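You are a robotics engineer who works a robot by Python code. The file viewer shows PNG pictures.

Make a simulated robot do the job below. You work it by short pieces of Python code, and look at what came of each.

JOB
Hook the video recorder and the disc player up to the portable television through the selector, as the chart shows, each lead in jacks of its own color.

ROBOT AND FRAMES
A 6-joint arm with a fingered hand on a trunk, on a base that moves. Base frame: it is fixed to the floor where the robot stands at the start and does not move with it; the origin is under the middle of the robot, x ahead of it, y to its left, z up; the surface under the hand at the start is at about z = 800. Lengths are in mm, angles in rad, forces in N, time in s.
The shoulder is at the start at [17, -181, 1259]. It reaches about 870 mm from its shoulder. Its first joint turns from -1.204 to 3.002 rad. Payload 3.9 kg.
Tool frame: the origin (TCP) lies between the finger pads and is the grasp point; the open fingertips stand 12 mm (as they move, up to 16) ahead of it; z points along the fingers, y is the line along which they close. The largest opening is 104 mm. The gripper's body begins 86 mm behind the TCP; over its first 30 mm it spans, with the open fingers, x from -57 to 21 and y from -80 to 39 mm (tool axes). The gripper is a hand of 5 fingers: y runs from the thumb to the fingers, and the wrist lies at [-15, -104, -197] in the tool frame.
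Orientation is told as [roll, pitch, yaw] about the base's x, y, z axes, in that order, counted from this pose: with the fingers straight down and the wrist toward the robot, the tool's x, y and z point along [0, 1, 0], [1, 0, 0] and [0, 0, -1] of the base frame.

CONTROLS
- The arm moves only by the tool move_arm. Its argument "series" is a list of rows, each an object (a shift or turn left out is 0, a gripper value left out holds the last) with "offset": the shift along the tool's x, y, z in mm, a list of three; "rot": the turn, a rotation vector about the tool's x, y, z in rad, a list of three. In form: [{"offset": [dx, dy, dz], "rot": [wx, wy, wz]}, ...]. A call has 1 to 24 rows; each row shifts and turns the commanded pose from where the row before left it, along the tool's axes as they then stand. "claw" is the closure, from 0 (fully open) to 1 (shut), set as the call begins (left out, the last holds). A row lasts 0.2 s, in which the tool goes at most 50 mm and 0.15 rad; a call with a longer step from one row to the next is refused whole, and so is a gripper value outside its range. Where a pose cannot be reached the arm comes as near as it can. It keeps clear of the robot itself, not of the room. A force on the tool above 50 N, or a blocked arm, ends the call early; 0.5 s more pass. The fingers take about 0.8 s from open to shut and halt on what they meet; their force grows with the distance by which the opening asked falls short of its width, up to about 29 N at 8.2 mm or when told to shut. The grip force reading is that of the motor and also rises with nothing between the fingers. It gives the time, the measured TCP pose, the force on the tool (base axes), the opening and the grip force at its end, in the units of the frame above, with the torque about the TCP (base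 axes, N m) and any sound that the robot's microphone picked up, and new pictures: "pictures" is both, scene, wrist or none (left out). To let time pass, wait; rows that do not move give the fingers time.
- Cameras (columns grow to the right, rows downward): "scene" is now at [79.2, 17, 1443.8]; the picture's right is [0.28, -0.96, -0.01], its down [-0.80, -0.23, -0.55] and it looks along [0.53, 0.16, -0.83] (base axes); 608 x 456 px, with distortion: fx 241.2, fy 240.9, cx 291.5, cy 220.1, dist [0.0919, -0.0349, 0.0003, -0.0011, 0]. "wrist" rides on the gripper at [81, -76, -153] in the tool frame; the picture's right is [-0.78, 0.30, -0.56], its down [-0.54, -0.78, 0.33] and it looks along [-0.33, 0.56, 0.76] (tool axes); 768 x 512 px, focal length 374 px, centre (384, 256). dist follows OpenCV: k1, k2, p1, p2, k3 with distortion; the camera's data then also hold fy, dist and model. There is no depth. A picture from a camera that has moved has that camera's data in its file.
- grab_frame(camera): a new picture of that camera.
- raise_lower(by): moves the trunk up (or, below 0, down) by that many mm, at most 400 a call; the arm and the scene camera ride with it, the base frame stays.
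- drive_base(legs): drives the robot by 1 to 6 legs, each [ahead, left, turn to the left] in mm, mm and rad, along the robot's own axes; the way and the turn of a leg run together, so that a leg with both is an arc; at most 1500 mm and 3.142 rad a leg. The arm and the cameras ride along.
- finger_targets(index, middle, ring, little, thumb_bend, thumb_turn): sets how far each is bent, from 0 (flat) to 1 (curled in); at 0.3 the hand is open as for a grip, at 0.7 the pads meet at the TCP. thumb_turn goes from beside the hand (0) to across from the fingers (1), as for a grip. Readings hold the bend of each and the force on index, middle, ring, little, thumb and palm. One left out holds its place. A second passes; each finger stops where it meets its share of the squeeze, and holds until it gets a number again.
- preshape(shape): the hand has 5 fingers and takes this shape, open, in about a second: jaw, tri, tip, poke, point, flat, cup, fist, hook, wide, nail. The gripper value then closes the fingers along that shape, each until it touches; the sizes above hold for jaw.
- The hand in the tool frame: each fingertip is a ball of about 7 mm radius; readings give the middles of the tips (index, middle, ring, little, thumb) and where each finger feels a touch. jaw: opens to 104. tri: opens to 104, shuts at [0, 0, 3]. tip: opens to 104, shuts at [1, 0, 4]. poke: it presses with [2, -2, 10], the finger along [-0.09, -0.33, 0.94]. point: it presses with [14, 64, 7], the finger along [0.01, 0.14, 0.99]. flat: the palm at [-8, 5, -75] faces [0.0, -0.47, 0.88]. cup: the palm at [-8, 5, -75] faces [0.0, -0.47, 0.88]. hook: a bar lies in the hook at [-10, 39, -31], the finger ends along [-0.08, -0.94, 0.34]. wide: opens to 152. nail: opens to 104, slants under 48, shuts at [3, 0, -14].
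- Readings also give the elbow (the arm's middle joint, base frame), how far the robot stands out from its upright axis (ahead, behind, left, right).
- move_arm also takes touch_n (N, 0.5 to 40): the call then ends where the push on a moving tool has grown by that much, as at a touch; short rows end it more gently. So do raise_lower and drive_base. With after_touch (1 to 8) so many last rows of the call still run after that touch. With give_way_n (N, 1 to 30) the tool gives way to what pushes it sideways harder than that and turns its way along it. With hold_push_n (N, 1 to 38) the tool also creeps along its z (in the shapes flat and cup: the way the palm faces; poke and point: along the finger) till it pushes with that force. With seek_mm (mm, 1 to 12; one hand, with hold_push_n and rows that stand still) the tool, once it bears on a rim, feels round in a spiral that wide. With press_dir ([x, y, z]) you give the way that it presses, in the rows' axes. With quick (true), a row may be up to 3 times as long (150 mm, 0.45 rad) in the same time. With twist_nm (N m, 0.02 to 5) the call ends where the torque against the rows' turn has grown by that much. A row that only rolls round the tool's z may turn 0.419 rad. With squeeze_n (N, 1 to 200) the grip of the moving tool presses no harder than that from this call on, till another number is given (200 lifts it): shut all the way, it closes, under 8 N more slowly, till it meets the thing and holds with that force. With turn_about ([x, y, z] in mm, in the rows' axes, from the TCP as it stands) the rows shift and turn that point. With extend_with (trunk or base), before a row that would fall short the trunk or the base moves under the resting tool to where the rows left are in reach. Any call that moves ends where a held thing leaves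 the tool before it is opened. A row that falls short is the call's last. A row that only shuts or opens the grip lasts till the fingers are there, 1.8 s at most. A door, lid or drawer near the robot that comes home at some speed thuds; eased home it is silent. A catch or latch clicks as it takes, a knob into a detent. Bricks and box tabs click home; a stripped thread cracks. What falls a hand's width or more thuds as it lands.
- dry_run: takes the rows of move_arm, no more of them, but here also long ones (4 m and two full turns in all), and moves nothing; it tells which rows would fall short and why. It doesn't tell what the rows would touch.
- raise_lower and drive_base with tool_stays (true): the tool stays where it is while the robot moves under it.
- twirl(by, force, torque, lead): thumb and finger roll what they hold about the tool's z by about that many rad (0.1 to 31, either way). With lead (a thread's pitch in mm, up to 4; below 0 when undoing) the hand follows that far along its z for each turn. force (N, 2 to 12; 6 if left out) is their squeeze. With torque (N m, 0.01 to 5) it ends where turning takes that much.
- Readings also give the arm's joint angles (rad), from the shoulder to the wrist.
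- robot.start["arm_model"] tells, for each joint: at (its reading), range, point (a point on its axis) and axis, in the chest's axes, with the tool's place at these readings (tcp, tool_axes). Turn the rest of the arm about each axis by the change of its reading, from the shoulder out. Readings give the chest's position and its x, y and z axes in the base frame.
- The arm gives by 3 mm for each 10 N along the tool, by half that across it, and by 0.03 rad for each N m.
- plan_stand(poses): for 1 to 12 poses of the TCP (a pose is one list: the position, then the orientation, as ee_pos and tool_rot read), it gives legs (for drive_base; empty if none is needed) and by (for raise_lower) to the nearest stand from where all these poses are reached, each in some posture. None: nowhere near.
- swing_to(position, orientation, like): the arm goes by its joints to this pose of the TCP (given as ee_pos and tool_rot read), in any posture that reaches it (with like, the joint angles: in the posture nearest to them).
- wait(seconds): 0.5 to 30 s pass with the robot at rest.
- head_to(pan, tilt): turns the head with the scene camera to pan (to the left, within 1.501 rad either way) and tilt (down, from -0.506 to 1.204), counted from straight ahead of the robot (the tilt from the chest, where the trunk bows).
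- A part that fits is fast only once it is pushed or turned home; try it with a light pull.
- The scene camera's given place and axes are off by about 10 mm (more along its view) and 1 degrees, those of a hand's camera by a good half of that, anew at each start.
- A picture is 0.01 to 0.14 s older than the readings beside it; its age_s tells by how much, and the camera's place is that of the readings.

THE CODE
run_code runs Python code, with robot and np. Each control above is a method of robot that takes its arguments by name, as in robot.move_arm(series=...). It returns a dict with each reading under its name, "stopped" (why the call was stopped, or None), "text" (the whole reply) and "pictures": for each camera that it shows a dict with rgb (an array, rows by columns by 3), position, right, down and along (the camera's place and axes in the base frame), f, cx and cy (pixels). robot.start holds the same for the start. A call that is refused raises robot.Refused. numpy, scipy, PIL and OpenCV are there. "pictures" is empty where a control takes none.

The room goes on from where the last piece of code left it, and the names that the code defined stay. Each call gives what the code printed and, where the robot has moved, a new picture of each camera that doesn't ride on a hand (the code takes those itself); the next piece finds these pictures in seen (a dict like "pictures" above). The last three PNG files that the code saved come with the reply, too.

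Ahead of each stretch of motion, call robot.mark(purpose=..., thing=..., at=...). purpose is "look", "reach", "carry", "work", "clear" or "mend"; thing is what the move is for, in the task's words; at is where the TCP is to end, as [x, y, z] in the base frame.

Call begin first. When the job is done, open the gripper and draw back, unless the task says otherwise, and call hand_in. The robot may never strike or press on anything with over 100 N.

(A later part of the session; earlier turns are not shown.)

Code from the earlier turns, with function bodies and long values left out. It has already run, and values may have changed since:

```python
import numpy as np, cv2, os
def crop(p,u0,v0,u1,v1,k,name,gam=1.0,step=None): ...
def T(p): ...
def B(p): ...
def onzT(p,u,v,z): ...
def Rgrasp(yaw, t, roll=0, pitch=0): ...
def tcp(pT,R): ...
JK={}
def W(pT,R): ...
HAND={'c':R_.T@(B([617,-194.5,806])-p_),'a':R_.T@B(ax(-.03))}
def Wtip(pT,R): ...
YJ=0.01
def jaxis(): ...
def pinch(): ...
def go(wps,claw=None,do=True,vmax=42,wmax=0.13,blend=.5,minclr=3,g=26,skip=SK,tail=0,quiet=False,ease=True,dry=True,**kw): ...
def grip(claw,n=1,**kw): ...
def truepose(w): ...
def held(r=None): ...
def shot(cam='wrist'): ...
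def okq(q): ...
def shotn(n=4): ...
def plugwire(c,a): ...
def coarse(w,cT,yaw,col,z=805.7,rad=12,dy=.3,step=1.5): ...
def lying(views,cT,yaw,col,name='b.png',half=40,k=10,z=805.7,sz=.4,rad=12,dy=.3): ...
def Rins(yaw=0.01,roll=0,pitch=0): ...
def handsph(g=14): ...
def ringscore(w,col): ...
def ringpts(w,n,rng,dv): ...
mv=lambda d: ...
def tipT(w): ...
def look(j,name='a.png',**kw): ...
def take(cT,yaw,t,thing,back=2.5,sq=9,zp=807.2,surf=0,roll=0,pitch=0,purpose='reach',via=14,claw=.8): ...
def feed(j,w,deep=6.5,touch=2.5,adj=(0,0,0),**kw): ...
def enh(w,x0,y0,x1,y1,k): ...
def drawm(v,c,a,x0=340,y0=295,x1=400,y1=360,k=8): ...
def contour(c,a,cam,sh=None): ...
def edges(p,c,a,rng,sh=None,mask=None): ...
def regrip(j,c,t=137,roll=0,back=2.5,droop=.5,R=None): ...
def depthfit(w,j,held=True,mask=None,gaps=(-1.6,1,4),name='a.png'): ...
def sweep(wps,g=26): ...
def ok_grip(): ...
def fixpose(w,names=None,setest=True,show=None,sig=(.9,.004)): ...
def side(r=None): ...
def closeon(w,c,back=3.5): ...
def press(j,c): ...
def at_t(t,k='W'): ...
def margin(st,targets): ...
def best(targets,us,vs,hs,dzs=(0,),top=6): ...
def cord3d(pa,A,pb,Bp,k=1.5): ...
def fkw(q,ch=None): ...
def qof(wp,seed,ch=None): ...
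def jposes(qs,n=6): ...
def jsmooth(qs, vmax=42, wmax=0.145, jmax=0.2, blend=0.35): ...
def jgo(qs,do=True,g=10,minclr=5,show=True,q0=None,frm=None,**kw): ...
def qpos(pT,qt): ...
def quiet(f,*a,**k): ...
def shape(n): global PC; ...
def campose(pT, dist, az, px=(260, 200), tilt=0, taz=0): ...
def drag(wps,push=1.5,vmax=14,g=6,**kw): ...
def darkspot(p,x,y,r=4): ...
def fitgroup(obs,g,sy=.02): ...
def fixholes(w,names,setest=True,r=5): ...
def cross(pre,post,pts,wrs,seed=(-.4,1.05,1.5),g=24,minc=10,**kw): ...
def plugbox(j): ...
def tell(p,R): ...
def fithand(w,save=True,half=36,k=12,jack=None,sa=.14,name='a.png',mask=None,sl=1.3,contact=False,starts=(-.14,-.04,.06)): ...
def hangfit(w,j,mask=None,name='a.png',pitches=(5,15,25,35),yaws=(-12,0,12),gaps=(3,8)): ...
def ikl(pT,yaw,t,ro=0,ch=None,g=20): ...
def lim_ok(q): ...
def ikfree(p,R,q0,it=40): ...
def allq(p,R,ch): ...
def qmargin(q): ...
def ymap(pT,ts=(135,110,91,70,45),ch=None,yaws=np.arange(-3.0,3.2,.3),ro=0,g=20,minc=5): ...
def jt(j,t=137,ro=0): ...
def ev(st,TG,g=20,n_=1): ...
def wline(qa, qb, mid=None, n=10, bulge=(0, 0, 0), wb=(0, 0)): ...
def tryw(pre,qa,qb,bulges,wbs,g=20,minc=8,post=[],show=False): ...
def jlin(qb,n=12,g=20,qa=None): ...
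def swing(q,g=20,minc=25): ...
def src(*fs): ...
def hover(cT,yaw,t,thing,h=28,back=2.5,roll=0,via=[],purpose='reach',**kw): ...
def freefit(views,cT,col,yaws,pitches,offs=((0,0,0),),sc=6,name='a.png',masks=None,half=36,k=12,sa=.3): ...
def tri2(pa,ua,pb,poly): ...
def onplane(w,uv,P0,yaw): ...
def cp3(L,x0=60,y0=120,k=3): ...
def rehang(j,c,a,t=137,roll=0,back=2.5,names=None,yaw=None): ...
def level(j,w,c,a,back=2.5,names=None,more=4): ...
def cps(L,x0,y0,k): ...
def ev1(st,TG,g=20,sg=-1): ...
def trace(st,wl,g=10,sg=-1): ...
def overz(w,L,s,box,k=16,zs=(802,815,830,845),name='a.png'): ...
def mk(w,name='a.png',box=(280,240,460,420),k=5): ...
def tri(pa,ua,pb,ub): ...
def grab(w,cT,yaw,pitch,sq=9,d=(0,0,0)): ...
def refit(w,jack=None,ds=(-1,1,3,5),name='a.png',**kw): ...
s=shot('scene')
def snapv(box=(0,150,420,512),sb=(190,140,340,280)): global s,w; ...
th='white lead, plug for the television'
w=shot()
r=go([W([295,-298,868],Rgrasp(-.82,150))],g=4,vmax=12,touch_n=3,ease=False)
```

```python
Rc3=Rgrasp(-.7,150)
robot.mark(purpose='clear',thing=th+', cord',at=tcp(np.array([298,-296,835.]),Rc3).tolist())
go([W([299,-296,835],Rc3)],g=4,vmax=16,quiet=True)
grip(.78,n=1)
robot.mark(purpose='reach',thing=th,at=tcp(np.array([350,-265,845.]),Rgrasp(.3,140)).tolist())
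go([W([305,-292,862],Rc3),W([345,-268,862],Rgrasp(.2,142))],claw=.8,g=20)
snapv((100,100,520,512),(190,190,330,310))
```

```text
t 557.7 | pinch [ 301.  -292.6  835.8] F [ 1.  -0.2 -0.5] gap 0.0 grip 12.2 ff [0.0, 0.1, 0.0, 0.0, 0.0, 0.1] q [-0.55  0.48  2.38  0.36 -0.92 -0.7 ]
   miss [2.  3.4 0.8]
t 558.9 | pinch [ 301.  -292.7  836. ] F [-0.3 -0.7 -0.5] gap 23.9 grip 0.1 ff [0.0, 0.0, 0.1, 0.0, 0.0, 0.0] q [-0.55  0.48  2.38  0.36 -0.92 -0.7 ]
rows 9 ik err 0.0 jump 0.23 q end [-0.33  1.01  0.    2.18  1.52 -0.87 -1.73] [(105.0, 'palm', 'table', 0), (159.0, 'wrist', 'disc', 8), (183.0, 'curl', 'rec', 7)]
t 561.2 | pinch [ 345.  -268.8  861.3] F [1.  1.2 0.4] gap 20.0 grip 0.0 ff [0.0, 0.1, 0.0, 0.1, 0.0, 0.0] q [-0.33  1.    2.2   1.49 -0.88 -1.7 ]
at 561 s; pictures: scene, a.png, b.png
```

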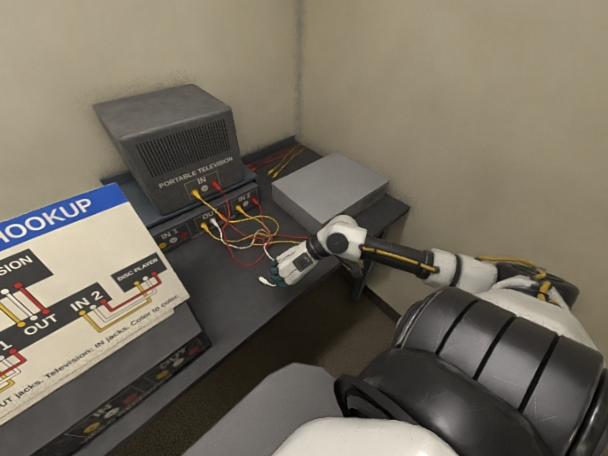

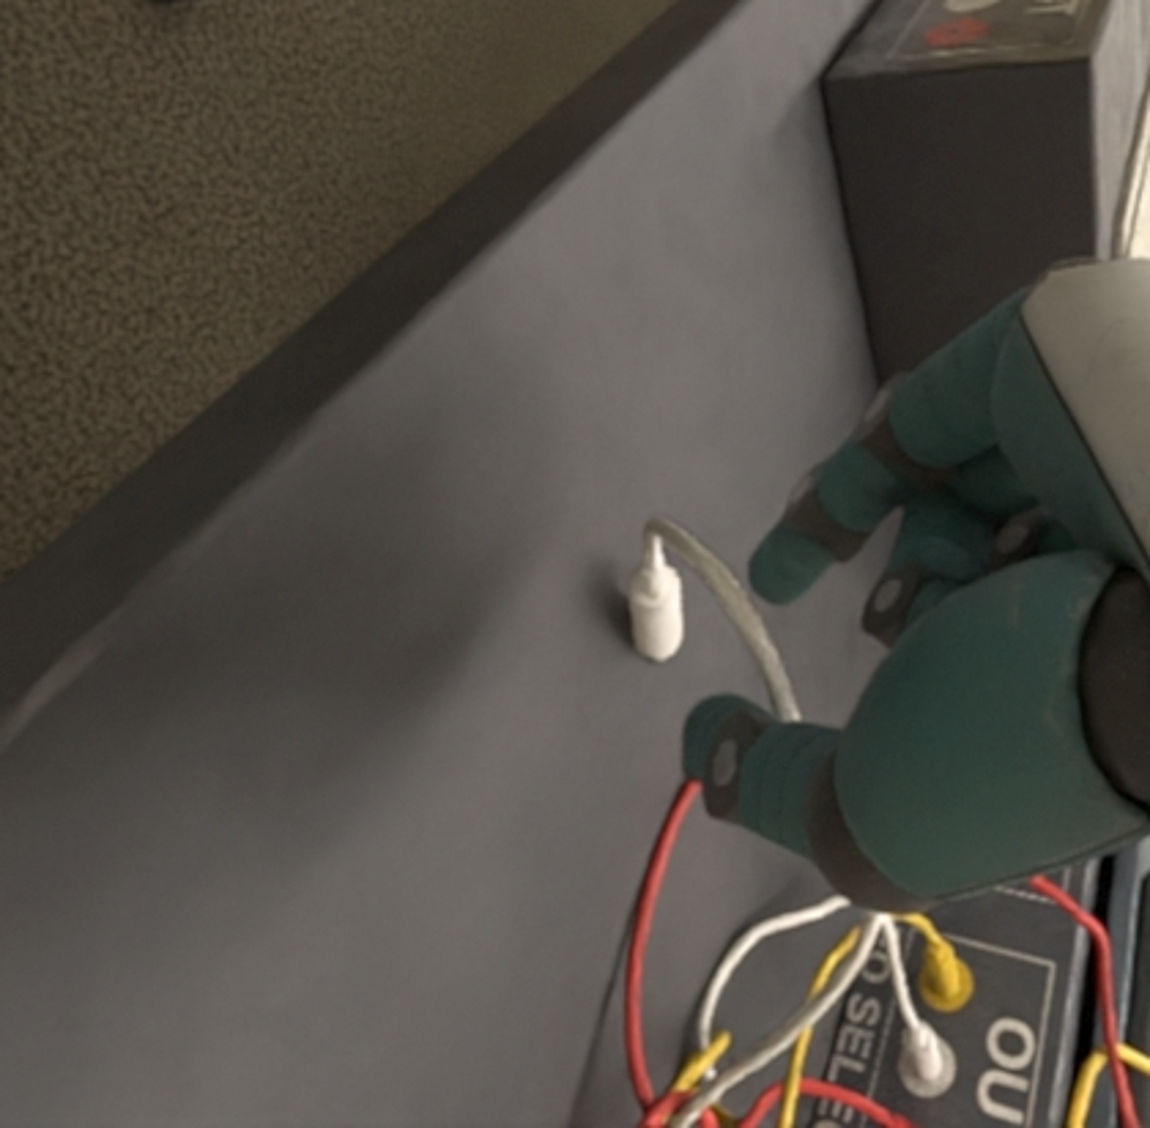

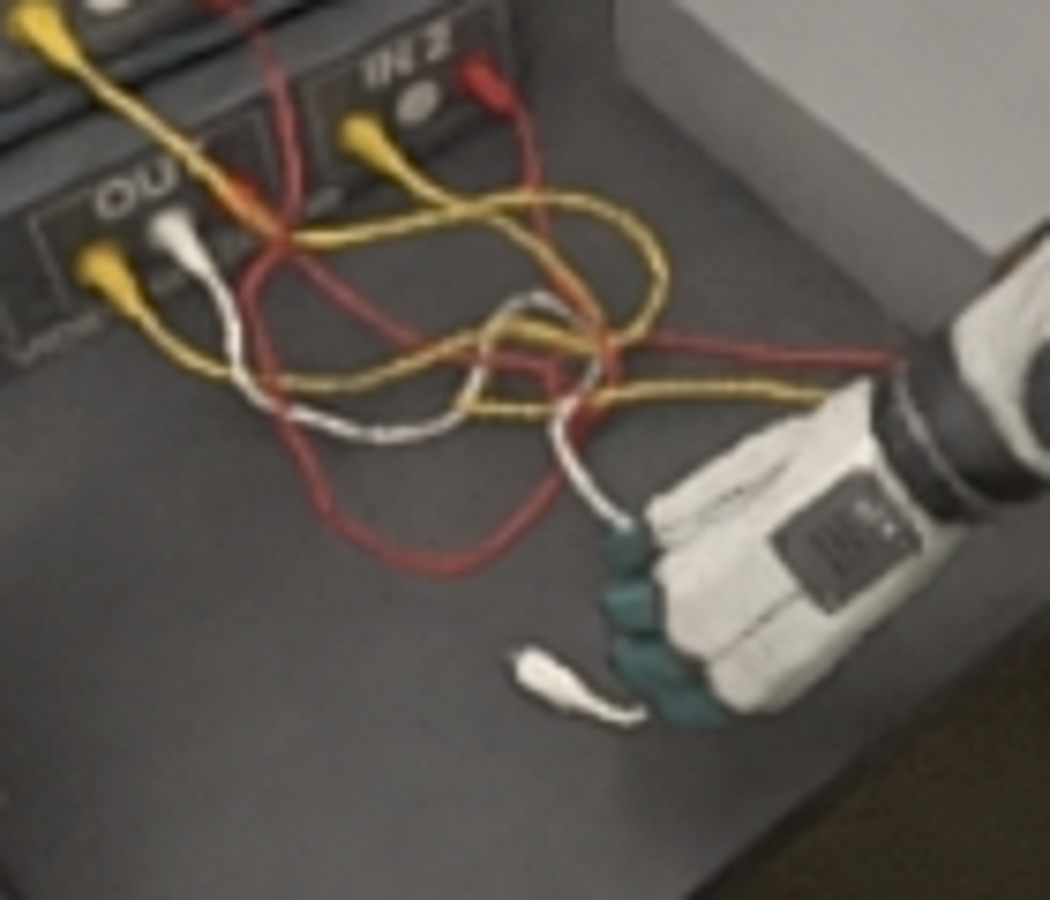

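```python
k_=1150/420
pt=tri(w,cps([(655,590)],100,100,k_)[0],s,cps([(572,692)],190,190,7.5)[0]);pn=tri(w,cps([(658,645)],100,100,k_)[0],s,cps([(522,662)],190,190,7.5)[0])
print(pt,pn);d=pn-pt;print(np.arctan2(d[1],d[0]),np.arcsin(d[2]/np.linalg.norm(d)),np.linalg.norm(d))
L=cps([(652,527),(700,555),(750,620),(790,715),(875,930),(810,1020),(700,1100)],100,100,k_)
overz(w,L,s,(245,230,315,300),k=15,name='b.png',zs=(802,820,840,860,880))
mk(w);print(pinch())
```

```text
tri gap 1.3
tri gap 1.0
[ 372.967 -239.383  815.774] [ 402.044 -234.349  804.795]
0.17144665740579187 -0.3561991127826148 31.485844517117325
[338. 292.] [[377.0, -216.0], [354.0, -237.0], [328.0, -260.0], [302.0, -284.0], [277.0, -307.0]]
[355. 302.] [[403.0, -201.0], [376.0, -224.0], [347.0, -249.0], [317.0, -275.0], [288.0, -301.0]]
[374. 326.] [[446.0, -188.0], [414.0, -212.0], [378.0, -240.0], [342.0, -267.0], [307.0, -295.0]]
[388. 361.] [[503.0, -183.0], [464.0, -209.0], [419.0, -237.0], [375.0, -265.0], [331.0, -293.0]]
[419. 439.] [[686.0, -173.0], [622.0, -200.0], [551.0, -229.0], [481.0, -259.0], [410.0, -289.0]]
[396. 472.] [[632.0, -237.0], [575.0, -255.0], [512.0, -275.0], [449.0, -296.0], [386.0, -316.0]]
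[355. 501.] [[550.0, -295.0], [504.0, -305.0], [453.0, -317.0], [402.0, -329.0], [351.0, -341.0]]
[ 345.041 -268.768  861.335]
at 561 s; pictures: b.png, a.png
```

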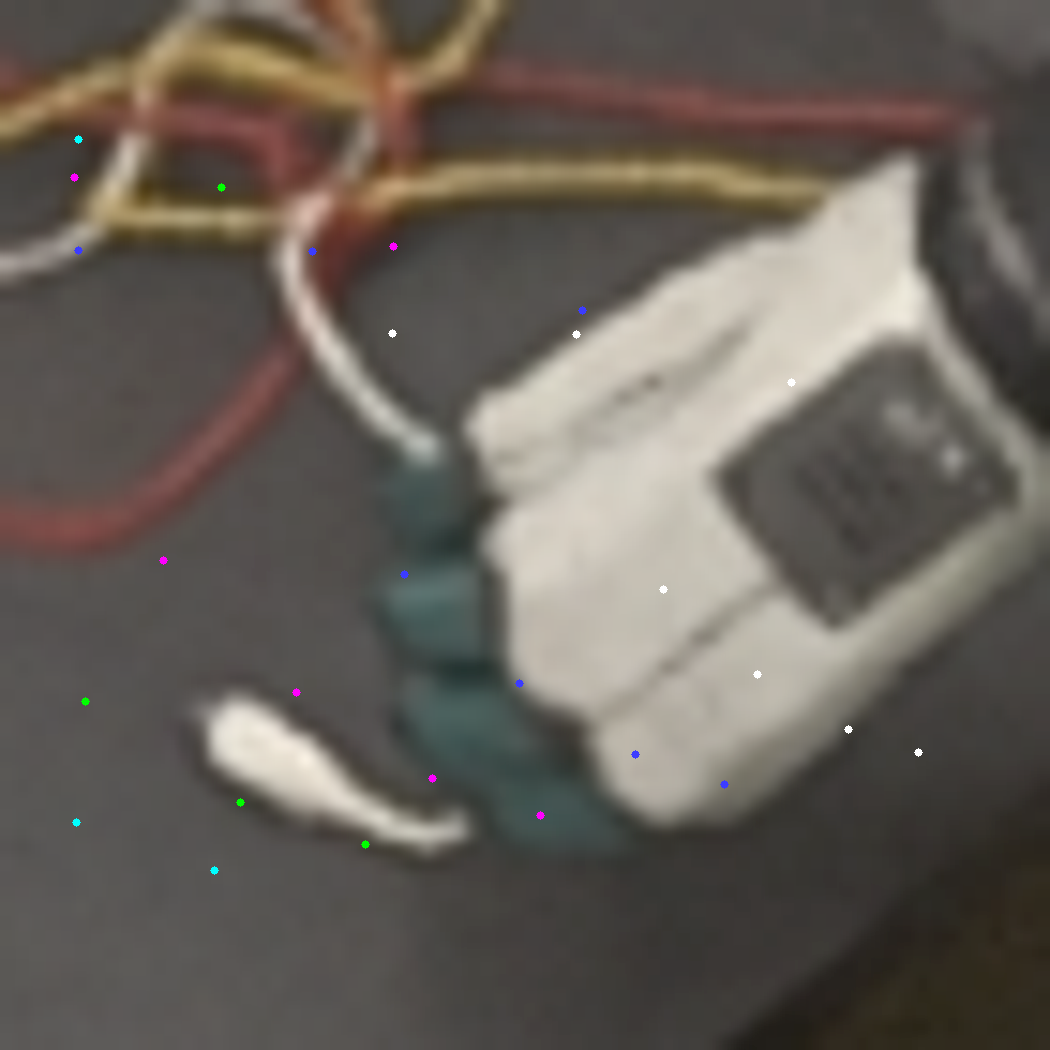

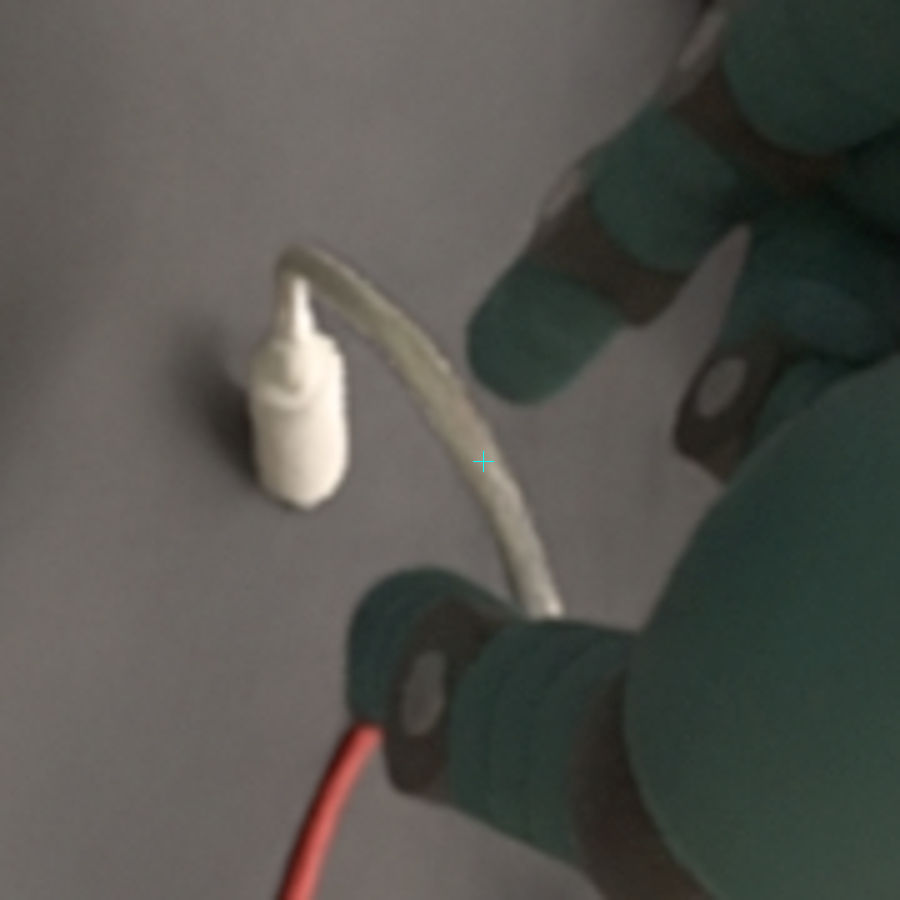

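```python
Rg=Rgrasp(.17,146)
robot.mark(purpose='reach',thing=th,at=tcp(np.array([384,-237,812.]),Rg).tolist())
go([W([345,-268,884],Rgrasp(.2,144)),W([372,-222,884],Rg),W([383,-232,842],Rg)],claw=.8,g=20,vmax=30)
w=shot();s=shot('scene');mk(w);crop(w,100,100,520,512,2.7,'b.png',.8)
```

```text
rows 6 ik err 0.0 jump 0.21 q end [-0.09  0.57  0.    2.09  1.21 -1.3  -1.65] [(89.0, 'palm', 'table', 5), (136.0, 'curl', 'chart', 3), (140.0, 'curl', 'rec', 3), (166.0, 'flange', 'disc', 0)]
t 563.5 | pinch [ 383.2 -230.7  841.4] F [-0.3  0.1 -0.1] gap 20.0 grip 0.0 ff [0.1, 0.0, 0.1, 0.0, 0.0, 0.0] q [-0.09  0.55  2.1   1.19 -1.31 -1.64]
at 564 s; pictures: scene, a.png, b.png
```

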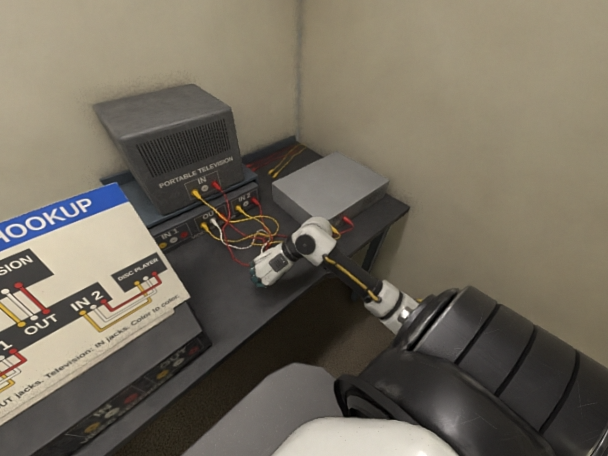

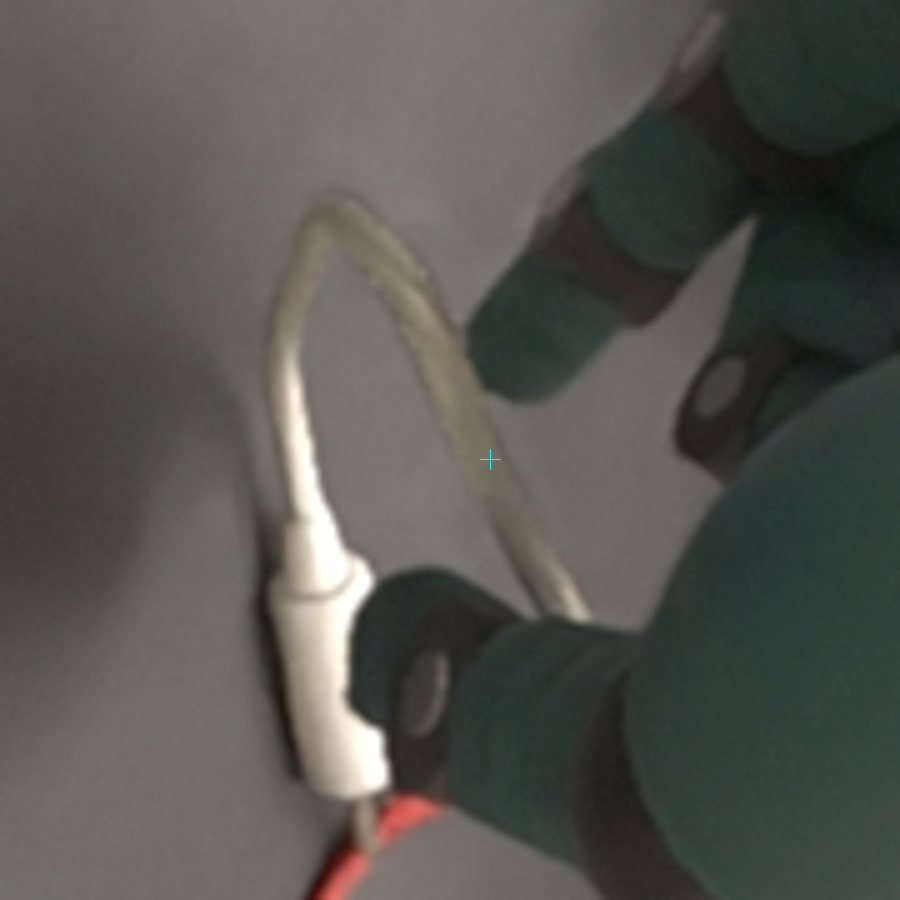

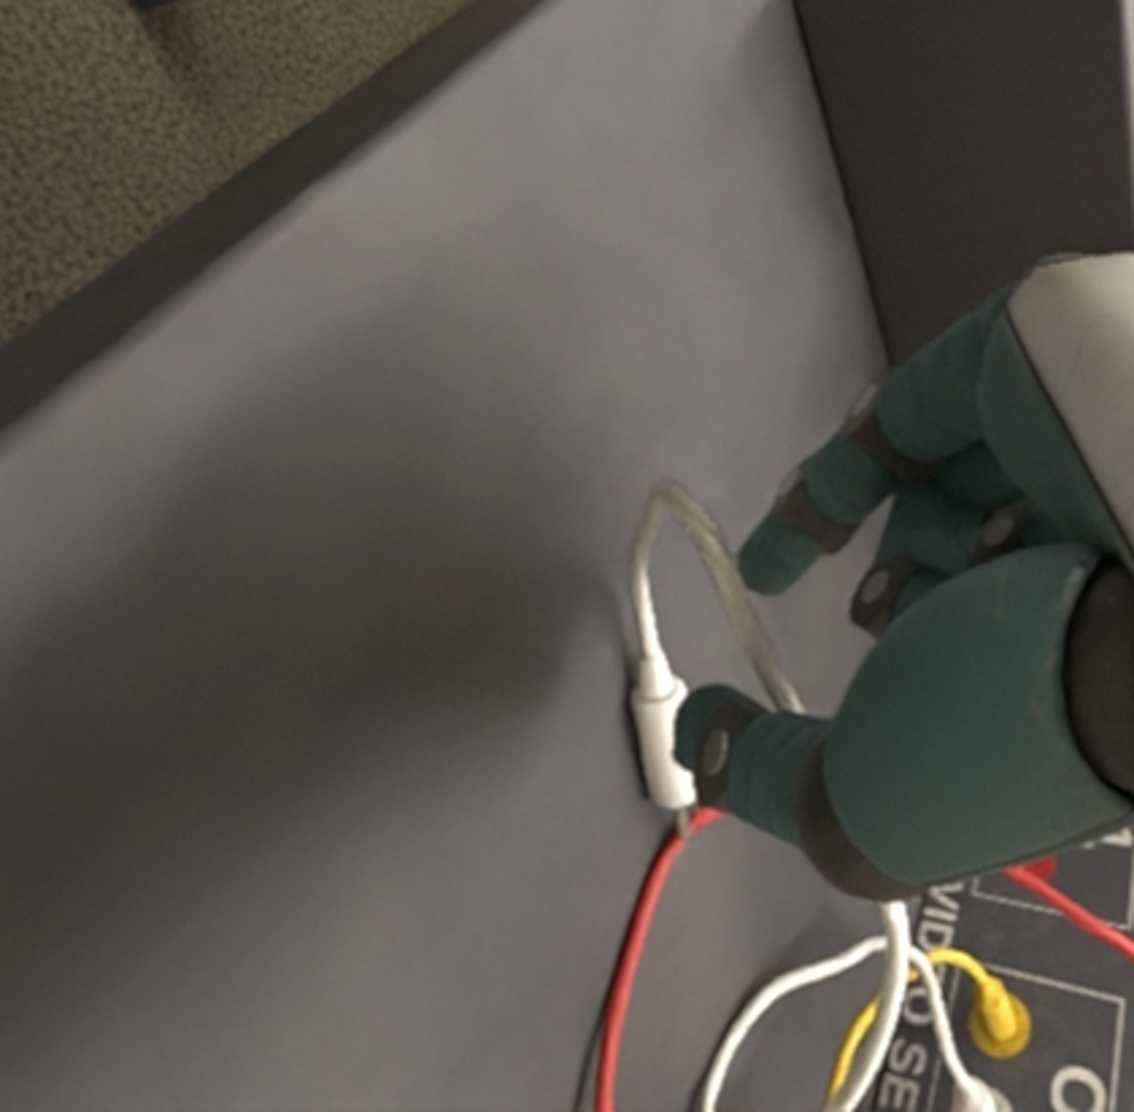

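```python
robot.mark(purpose='mend',thing=th+', let go of the cord',at=tcp(np.array([385,-275,835.]),Rg).tolist())
go([W([385,-275,835],Rg)],g=20,vmax=25,quiet=True)
grip(.55,n=1)
w=shot();mk(w)
```

```text
t 564.5 | pinch [ 385.3 -274.9  835.8] F [-0.8  0.5  0.9] gap 20.0 grip 0.0 ff [0.2, 0.0, 0.0, 0.1, 0.0, 0.0] q [-0.1   0.72  2.02  1.36 -1.2  -1.72]
t 565.3 | pinch [ 385.4 -275.   835.9] F [0.6 0.2 0.4] gap 46.2 grip 0.1 ff [0.1, 0.0, 0.1, 0.0, 0.0, 0.1] q [-0.1   0.72  2.02  1.36 -1.2  -1.72]
at 565 s; pictures: scene, a.png
```

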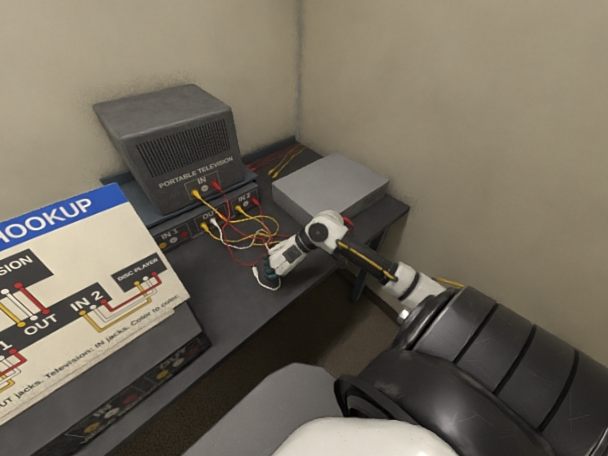

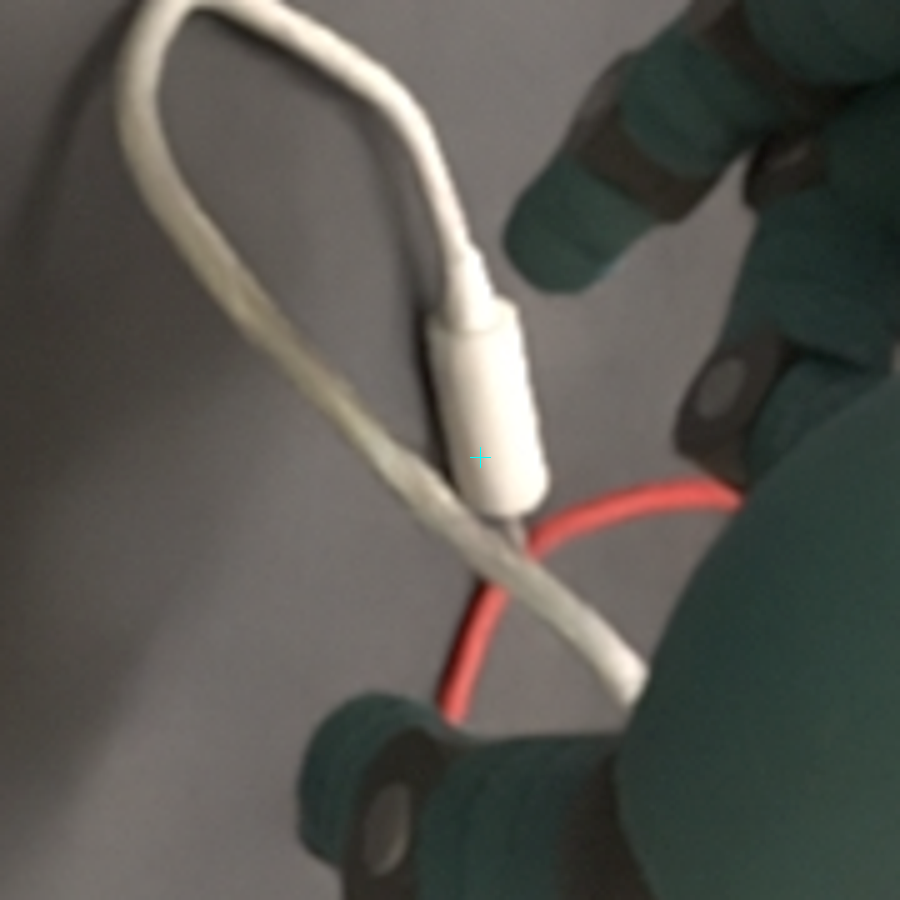

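```python
a_,b_=[onzT(w,*uv,806) for uv in cps([(470,320),(505,490)],280,240,5)];c=(a_+b_)/2;yaw=np.arctan2(*(b_-a_)[1::-1]);print(c,yaw)
c,yaw=lying([w],c,yaw,'W',name='a.png')
robot.mark(purpose='reach',thing=th,at=tcp(c,Rgrasp(yaw,138)).tolist())
go([W([385,-272,868],Rg),W([c[0]-15,c[1]+3,872],Rgrasp(yaw,140))],g=40,quiet=True)
hover(c,yaw,138,th)
w=shot();c,yaw=lying([w],c,yaw,'W');crop(w,100,100,520,512,2.7,'a.png',.8)
```

```text
[ 430.503 -234.153  806.   ] -0.29338606364355696
lying [ 430.7 -233.9  805.8] yaw -0.351 pitch 0.013 n [50]
t 567.0 | pinch [ 416.6 -231.9  873.4] F [ 0.6 -0.1 -0.2] gap 46.5 grip 0.0 ff [0.1, 0.1, 0.0, 0.0, 0.0, 0.1] q [-0.12  0.21  2.24  0.56 -1.22 -1.3 ]
rows 1 ik err 0.0 jump 0.15 q end [-0.13  0.19  0.    2.11  0.57 -1.08 -1.4 ] [(75.0, 'palm', 'table', 0), (121.0, 'idx', 'chart', 0), (130.0, 'idx', 'rec', 0)]
t 567.7 | pinch [ 429.9 -232.1  833.5] F [-0.3  0.4 -0.2] gap 26.0 grip 8.2 ff [0.0, 0.1, 0.1, 0.1, 0.1, 0.1] q [-0.12  0.16  2.11  0.54 -1.09 -1.41]
lying [ 429.4 -235.5  806. ] yaw -0.324 pitch 0.031 n [51]
at 568 s; pictures: scene, b.png, a.png
```

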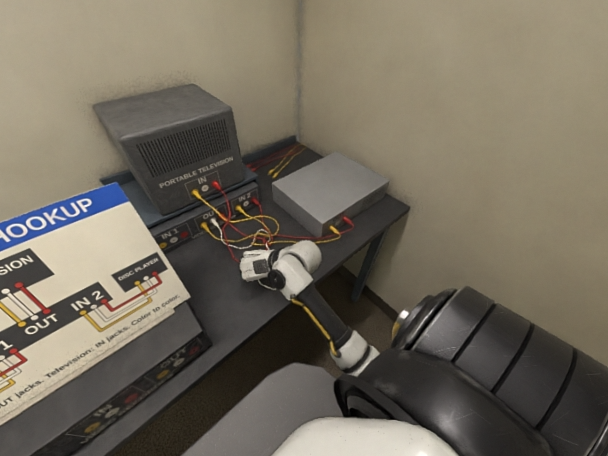

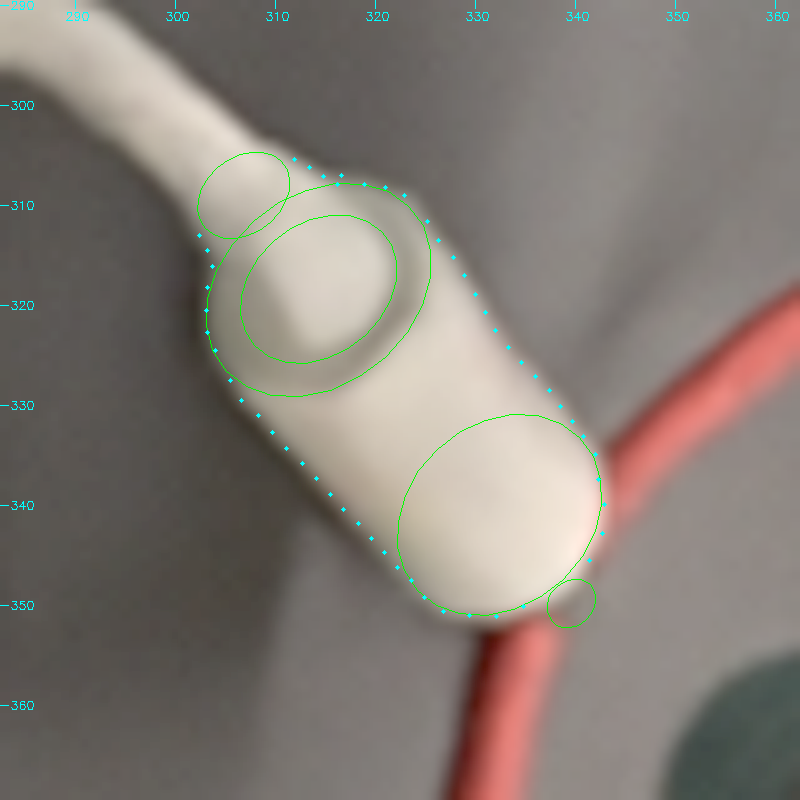

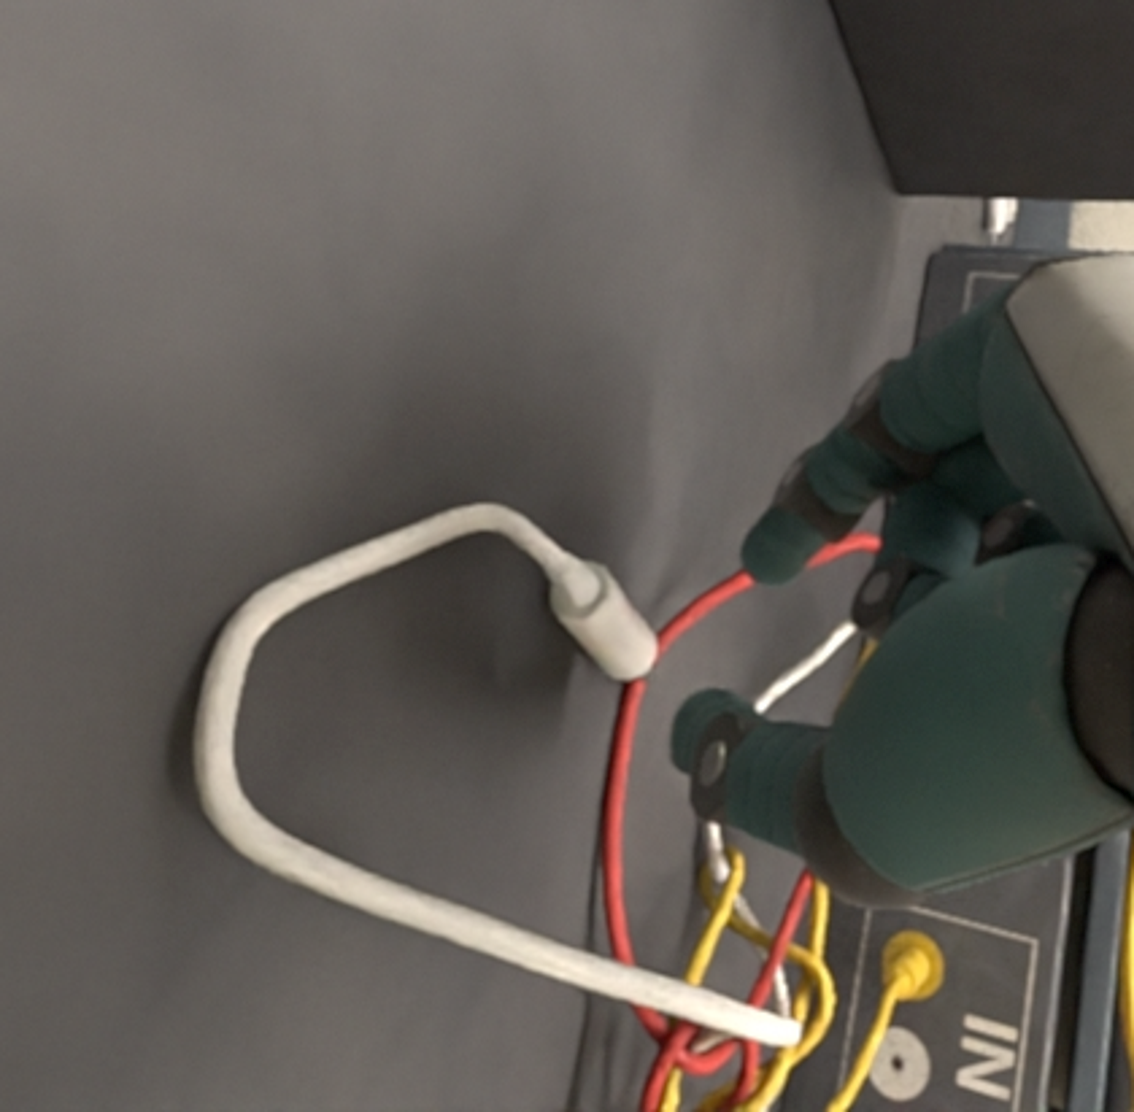

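```python
take(c,yaw,137,th)
assert held()
j='tvW';Rj=Rgrasp(YJ,139)
robot.mark(purpose='carry',thing=th,at=Wtip(JK[j]-18*jaxis(),Rj)[0].tolist())
go([W([426,-238,880],Rgrasp(yaw+.1,137)),W([485,-255,965],Rgrasp(0,139)),W([590,-248,978],Rj),Wtip(JK[j]-18*jaxis()+[0,0,1],Rj)],g=12,vmax=32)
print(held());w=look(j,sl=2);crop(w,100,50,560,512,2.4,'b.png',.8)
```

```text
t 568.9 | pinch [ 425.5 -234.9  808.3] F [-0.6 -0.2  1.8] gap 18.5 grip 0.0 ff [1.8, 0.0, 0.0, 0.0, 0.6, 0.0] q [-0.16  0.19  2.05  0.61 -1.   -1.5 ]
   >> touch: [[3.3, 18.8, 13.1], -, -, -, [3.2, -21.8, 12.3]]
t 570.0 | pinch [ 425.9 -233.2  808.3] F [0.8 0.8 3.6] gap 3.5 grip 9.0 ff [11.4, 0.0, 0.0, 0.0, 7.9, 0.0] q [-0.16  0.19  2.05  0.61 -1.   -1.5 ]
   >> touch: [[2.1, 8.9, 7.8], -, -, -, [0.4, -6.4, 4.1]]
hand [ 0.6 -0.6  8.3] [-0.73  0.    0.68] (3.5, 2.5)
rows 13 ik err 0.0 jump 0.17 q end [ 0.82  0.23  0.    1.22  0.91 -1.43 -1.81] [(14.0, 'idx', 'p_tvY', 12), (17.0, 'thb', 'p_tvR', 12), (37.0, 'curl', 'tv', 12), (61.0, 'palm', 'table', 0)]
t 573.8 | pinch [ 658.3 -245.4  962.8] F [-0.1 -0.6 -1. ] gap 6.5 grip 4.4 ff [4.1, 0.0, 0.1, 0.1, 4.2, 0.0] q [ 0.8   0.22  1.27  0.9  -1.43 -1.78]
   >> touch: [[2.8, 4.3, 6.9], -, -, -, [1.3, -7.0, 4.0]]
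True
fixpose {'i1Y': 28, 'i1W': 28, 'i1R': 28, 'oW': 17, 'oR': 19, 'i2Y': 17, 'i2W': 8, 'tvY': 12, 'tvR': 15} med 0.52 tcp shift [-0.4  0.9 -0.9] vs est [-0.4  0.9 -0.9]
   starts [(np.float64(32.9), [-16.9, -1.6, 0.9]), (np.float64(33.1), [-17.0, -1.4, 0.7]), (np.float64(33.3), [-16.9, -1.6, 0.9])]
in hand c [-0.1 -0.9  9.4] a [-0.755 -0.068  0.653] out,ahead (4.0, 3.7) | yaw,pitch [-3.5  0.2] n [19, 3, 0, 8, 9] ('tip-jack', array([-16.9,  -1.6,   0.9]))
at 574 s; pictures: scene, a.png, b.png
```

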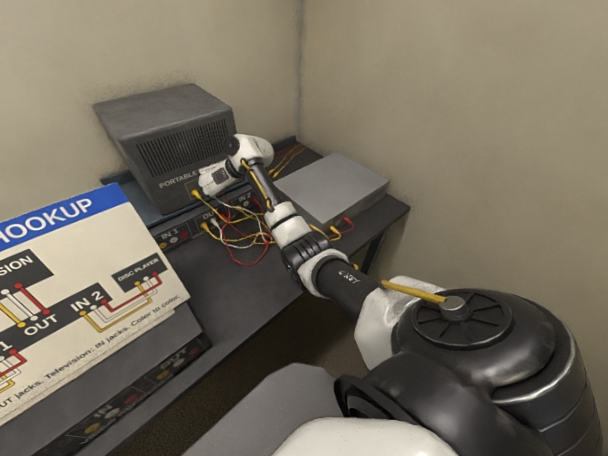

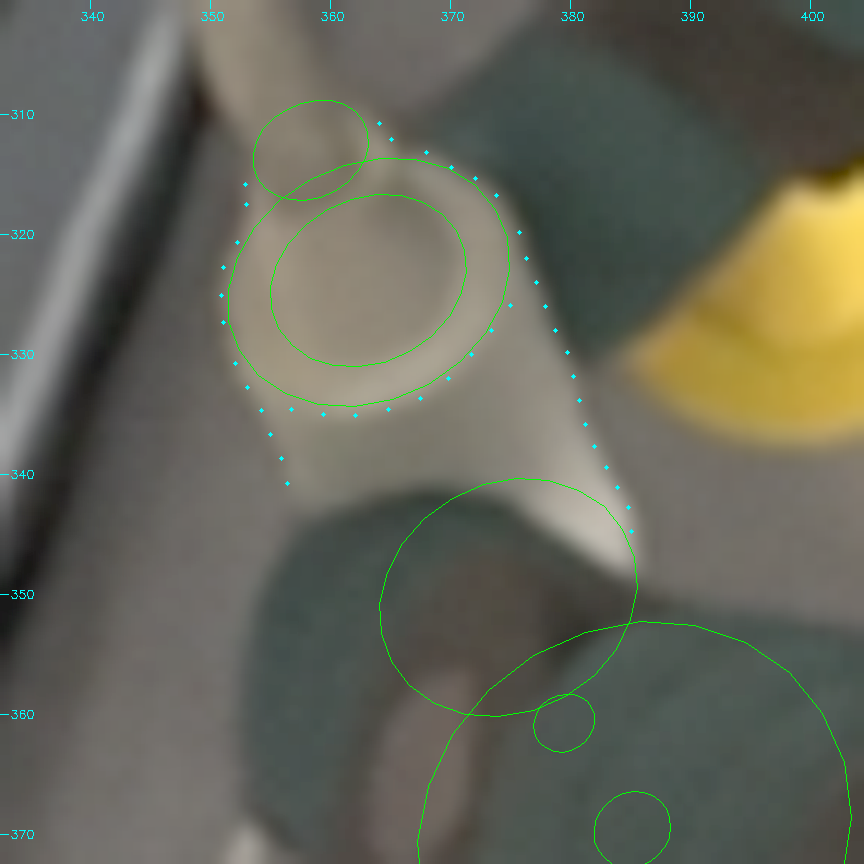

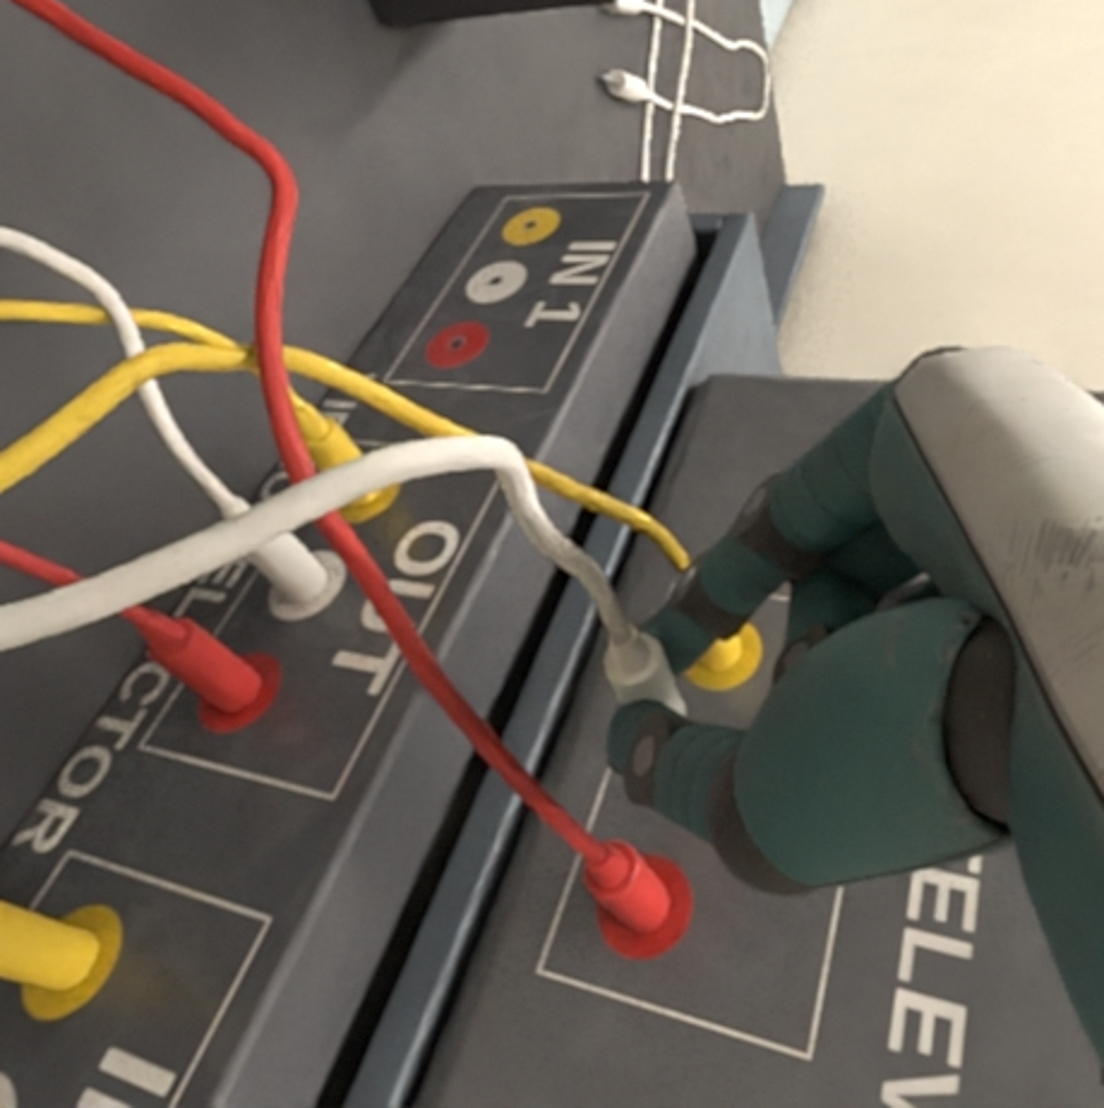

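```python
robot.mark(purpose='work',thing=th+', into the white jack',at=Wtip(JK[j]+9*jaxis(),Rj)[0].tolist())
r=feed(j,w,adj=(0,.5,-.3),deep=9,touch=3)
w=shot();fixpose(w);print(held());c,a=depthfit(w,j,held=held(),gaps=(3,6,9,13))
```

```text
t 576.5 | pinch [ 680.3 -243.4  961.7] F [-1.8  0.2  0.1] gap 6.4 grip 6.1 ff [6.0, 0.0, 0.1, 0.1, 5.7, 0.0] q [ 0.9   0.2   1.1   0.88 -1.39 -1.85]
   >> touch: [[2.0, 4.4, 4.5], -, -, -, [2.1, -7.8, 4.3]]
   >> stopped in row 9: the force on the tool changed by as much as was asked; the commanded pose now lies on the row's line, as far along as the tool got
fixpose {'i1Y': 28, 'i1W': 28, 'i1R': 28, 'oY': 15, 'oW': 15, 'oR': 18, 'i2Y': 17, 'i2W': 8, 'tvW': 3, 'tvR': 12} med 0.59 tcp shift [-1.7  1.1 -0.4] vs est [-1.7  1.1 -0.4]
True
tvW gap 3.7 yaw,pitch [-5.1  4.3] centre [ 686.2 -243.6  955.8] pinch [ 678.6 -242.3  961.3] out,ahead (6.0, 7.2) y -1.3 n 32 rear px [362.8 323.7]
at 576 s; pictures: scene, a.png
```

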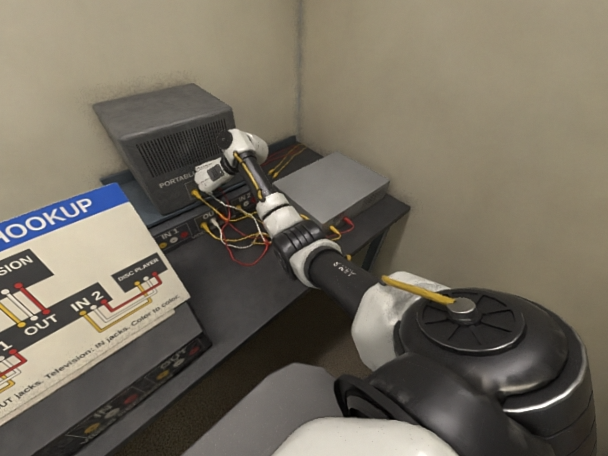

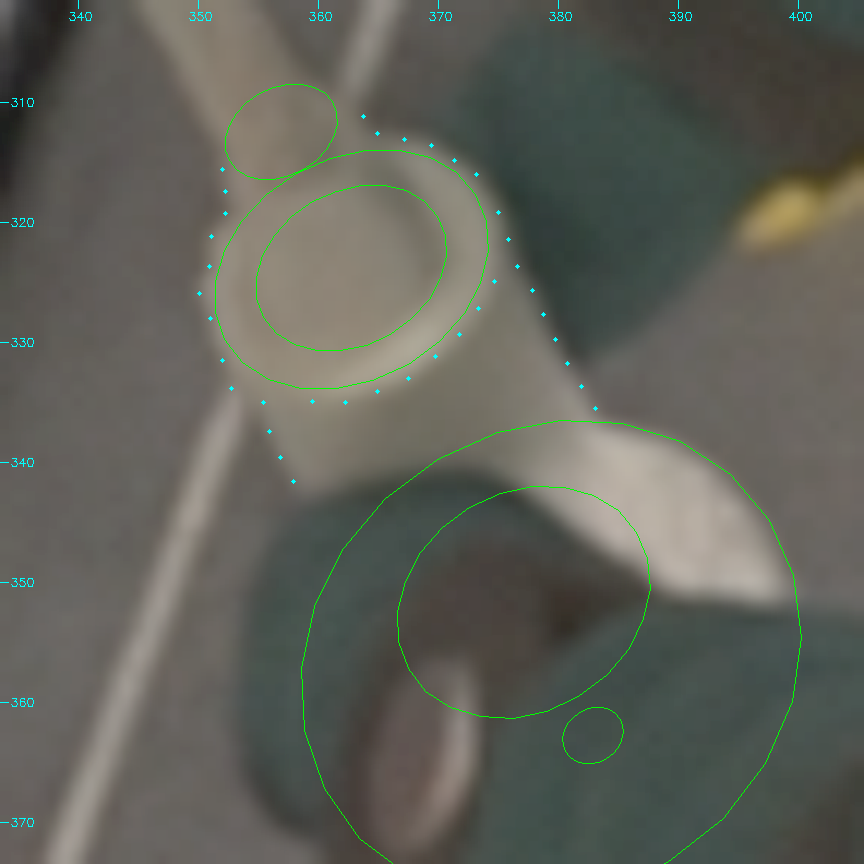

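```python
p_,R_=truepose(w);c=p_+R_@HAND['c'];a=B(JK[j])-c;a/=np.linalg.norm(a);print(T(c),T(a))
w,c,a=rehang(j,c,a,t=139,back=3.5)
```

```text
[ 686.152 -243.579  955.758] [ 0.993 -0.095  0.075]
t 578.2 | pinch [ 682.8 -244.   956.8] F [-0.3 -0.8  1.4] gap 19.6 grip 0.1 ff [1.2, 0.0, 0.0, 0.0, 0.0, 0.0] q [ 0.91  0.2   1.06  0.87 -1.38 -1.87]
   >> touch: [[-0.6, 29.7, -14.0], -, -, -, -]
fixpose {'i1Y': 28, 'i1W': 28, 'i1R': 28, 'oY': 9, 'oW': 17, 'oR': 17, 'i2Y': 17, 'i2W': 8, 'tvY': 5, 'tvW': 7, 'tvR': 12} med 0.73 tcp shift [-0.6  1.5 -0.2] vs est [-0.5  1.   1.1]
50.1 gap 8.3 yaw,pitch [-2.6  6. ] [ 681.6 -243.8  954.6]
50.1 gap 8.4 yaw,pitch [-2.6  6. ] [ 681.6 -243.9  954.6]
50.0 gap 8.0 yaw,pitch [-2.7  6.1] [ 681.9 -243.7  954.5]
49.2 gap 8.1 yaw,pitch [-2.7  6. ] [ 681.8 -243.7  954.5]
at 578 s; pictures: scene, a.png
```

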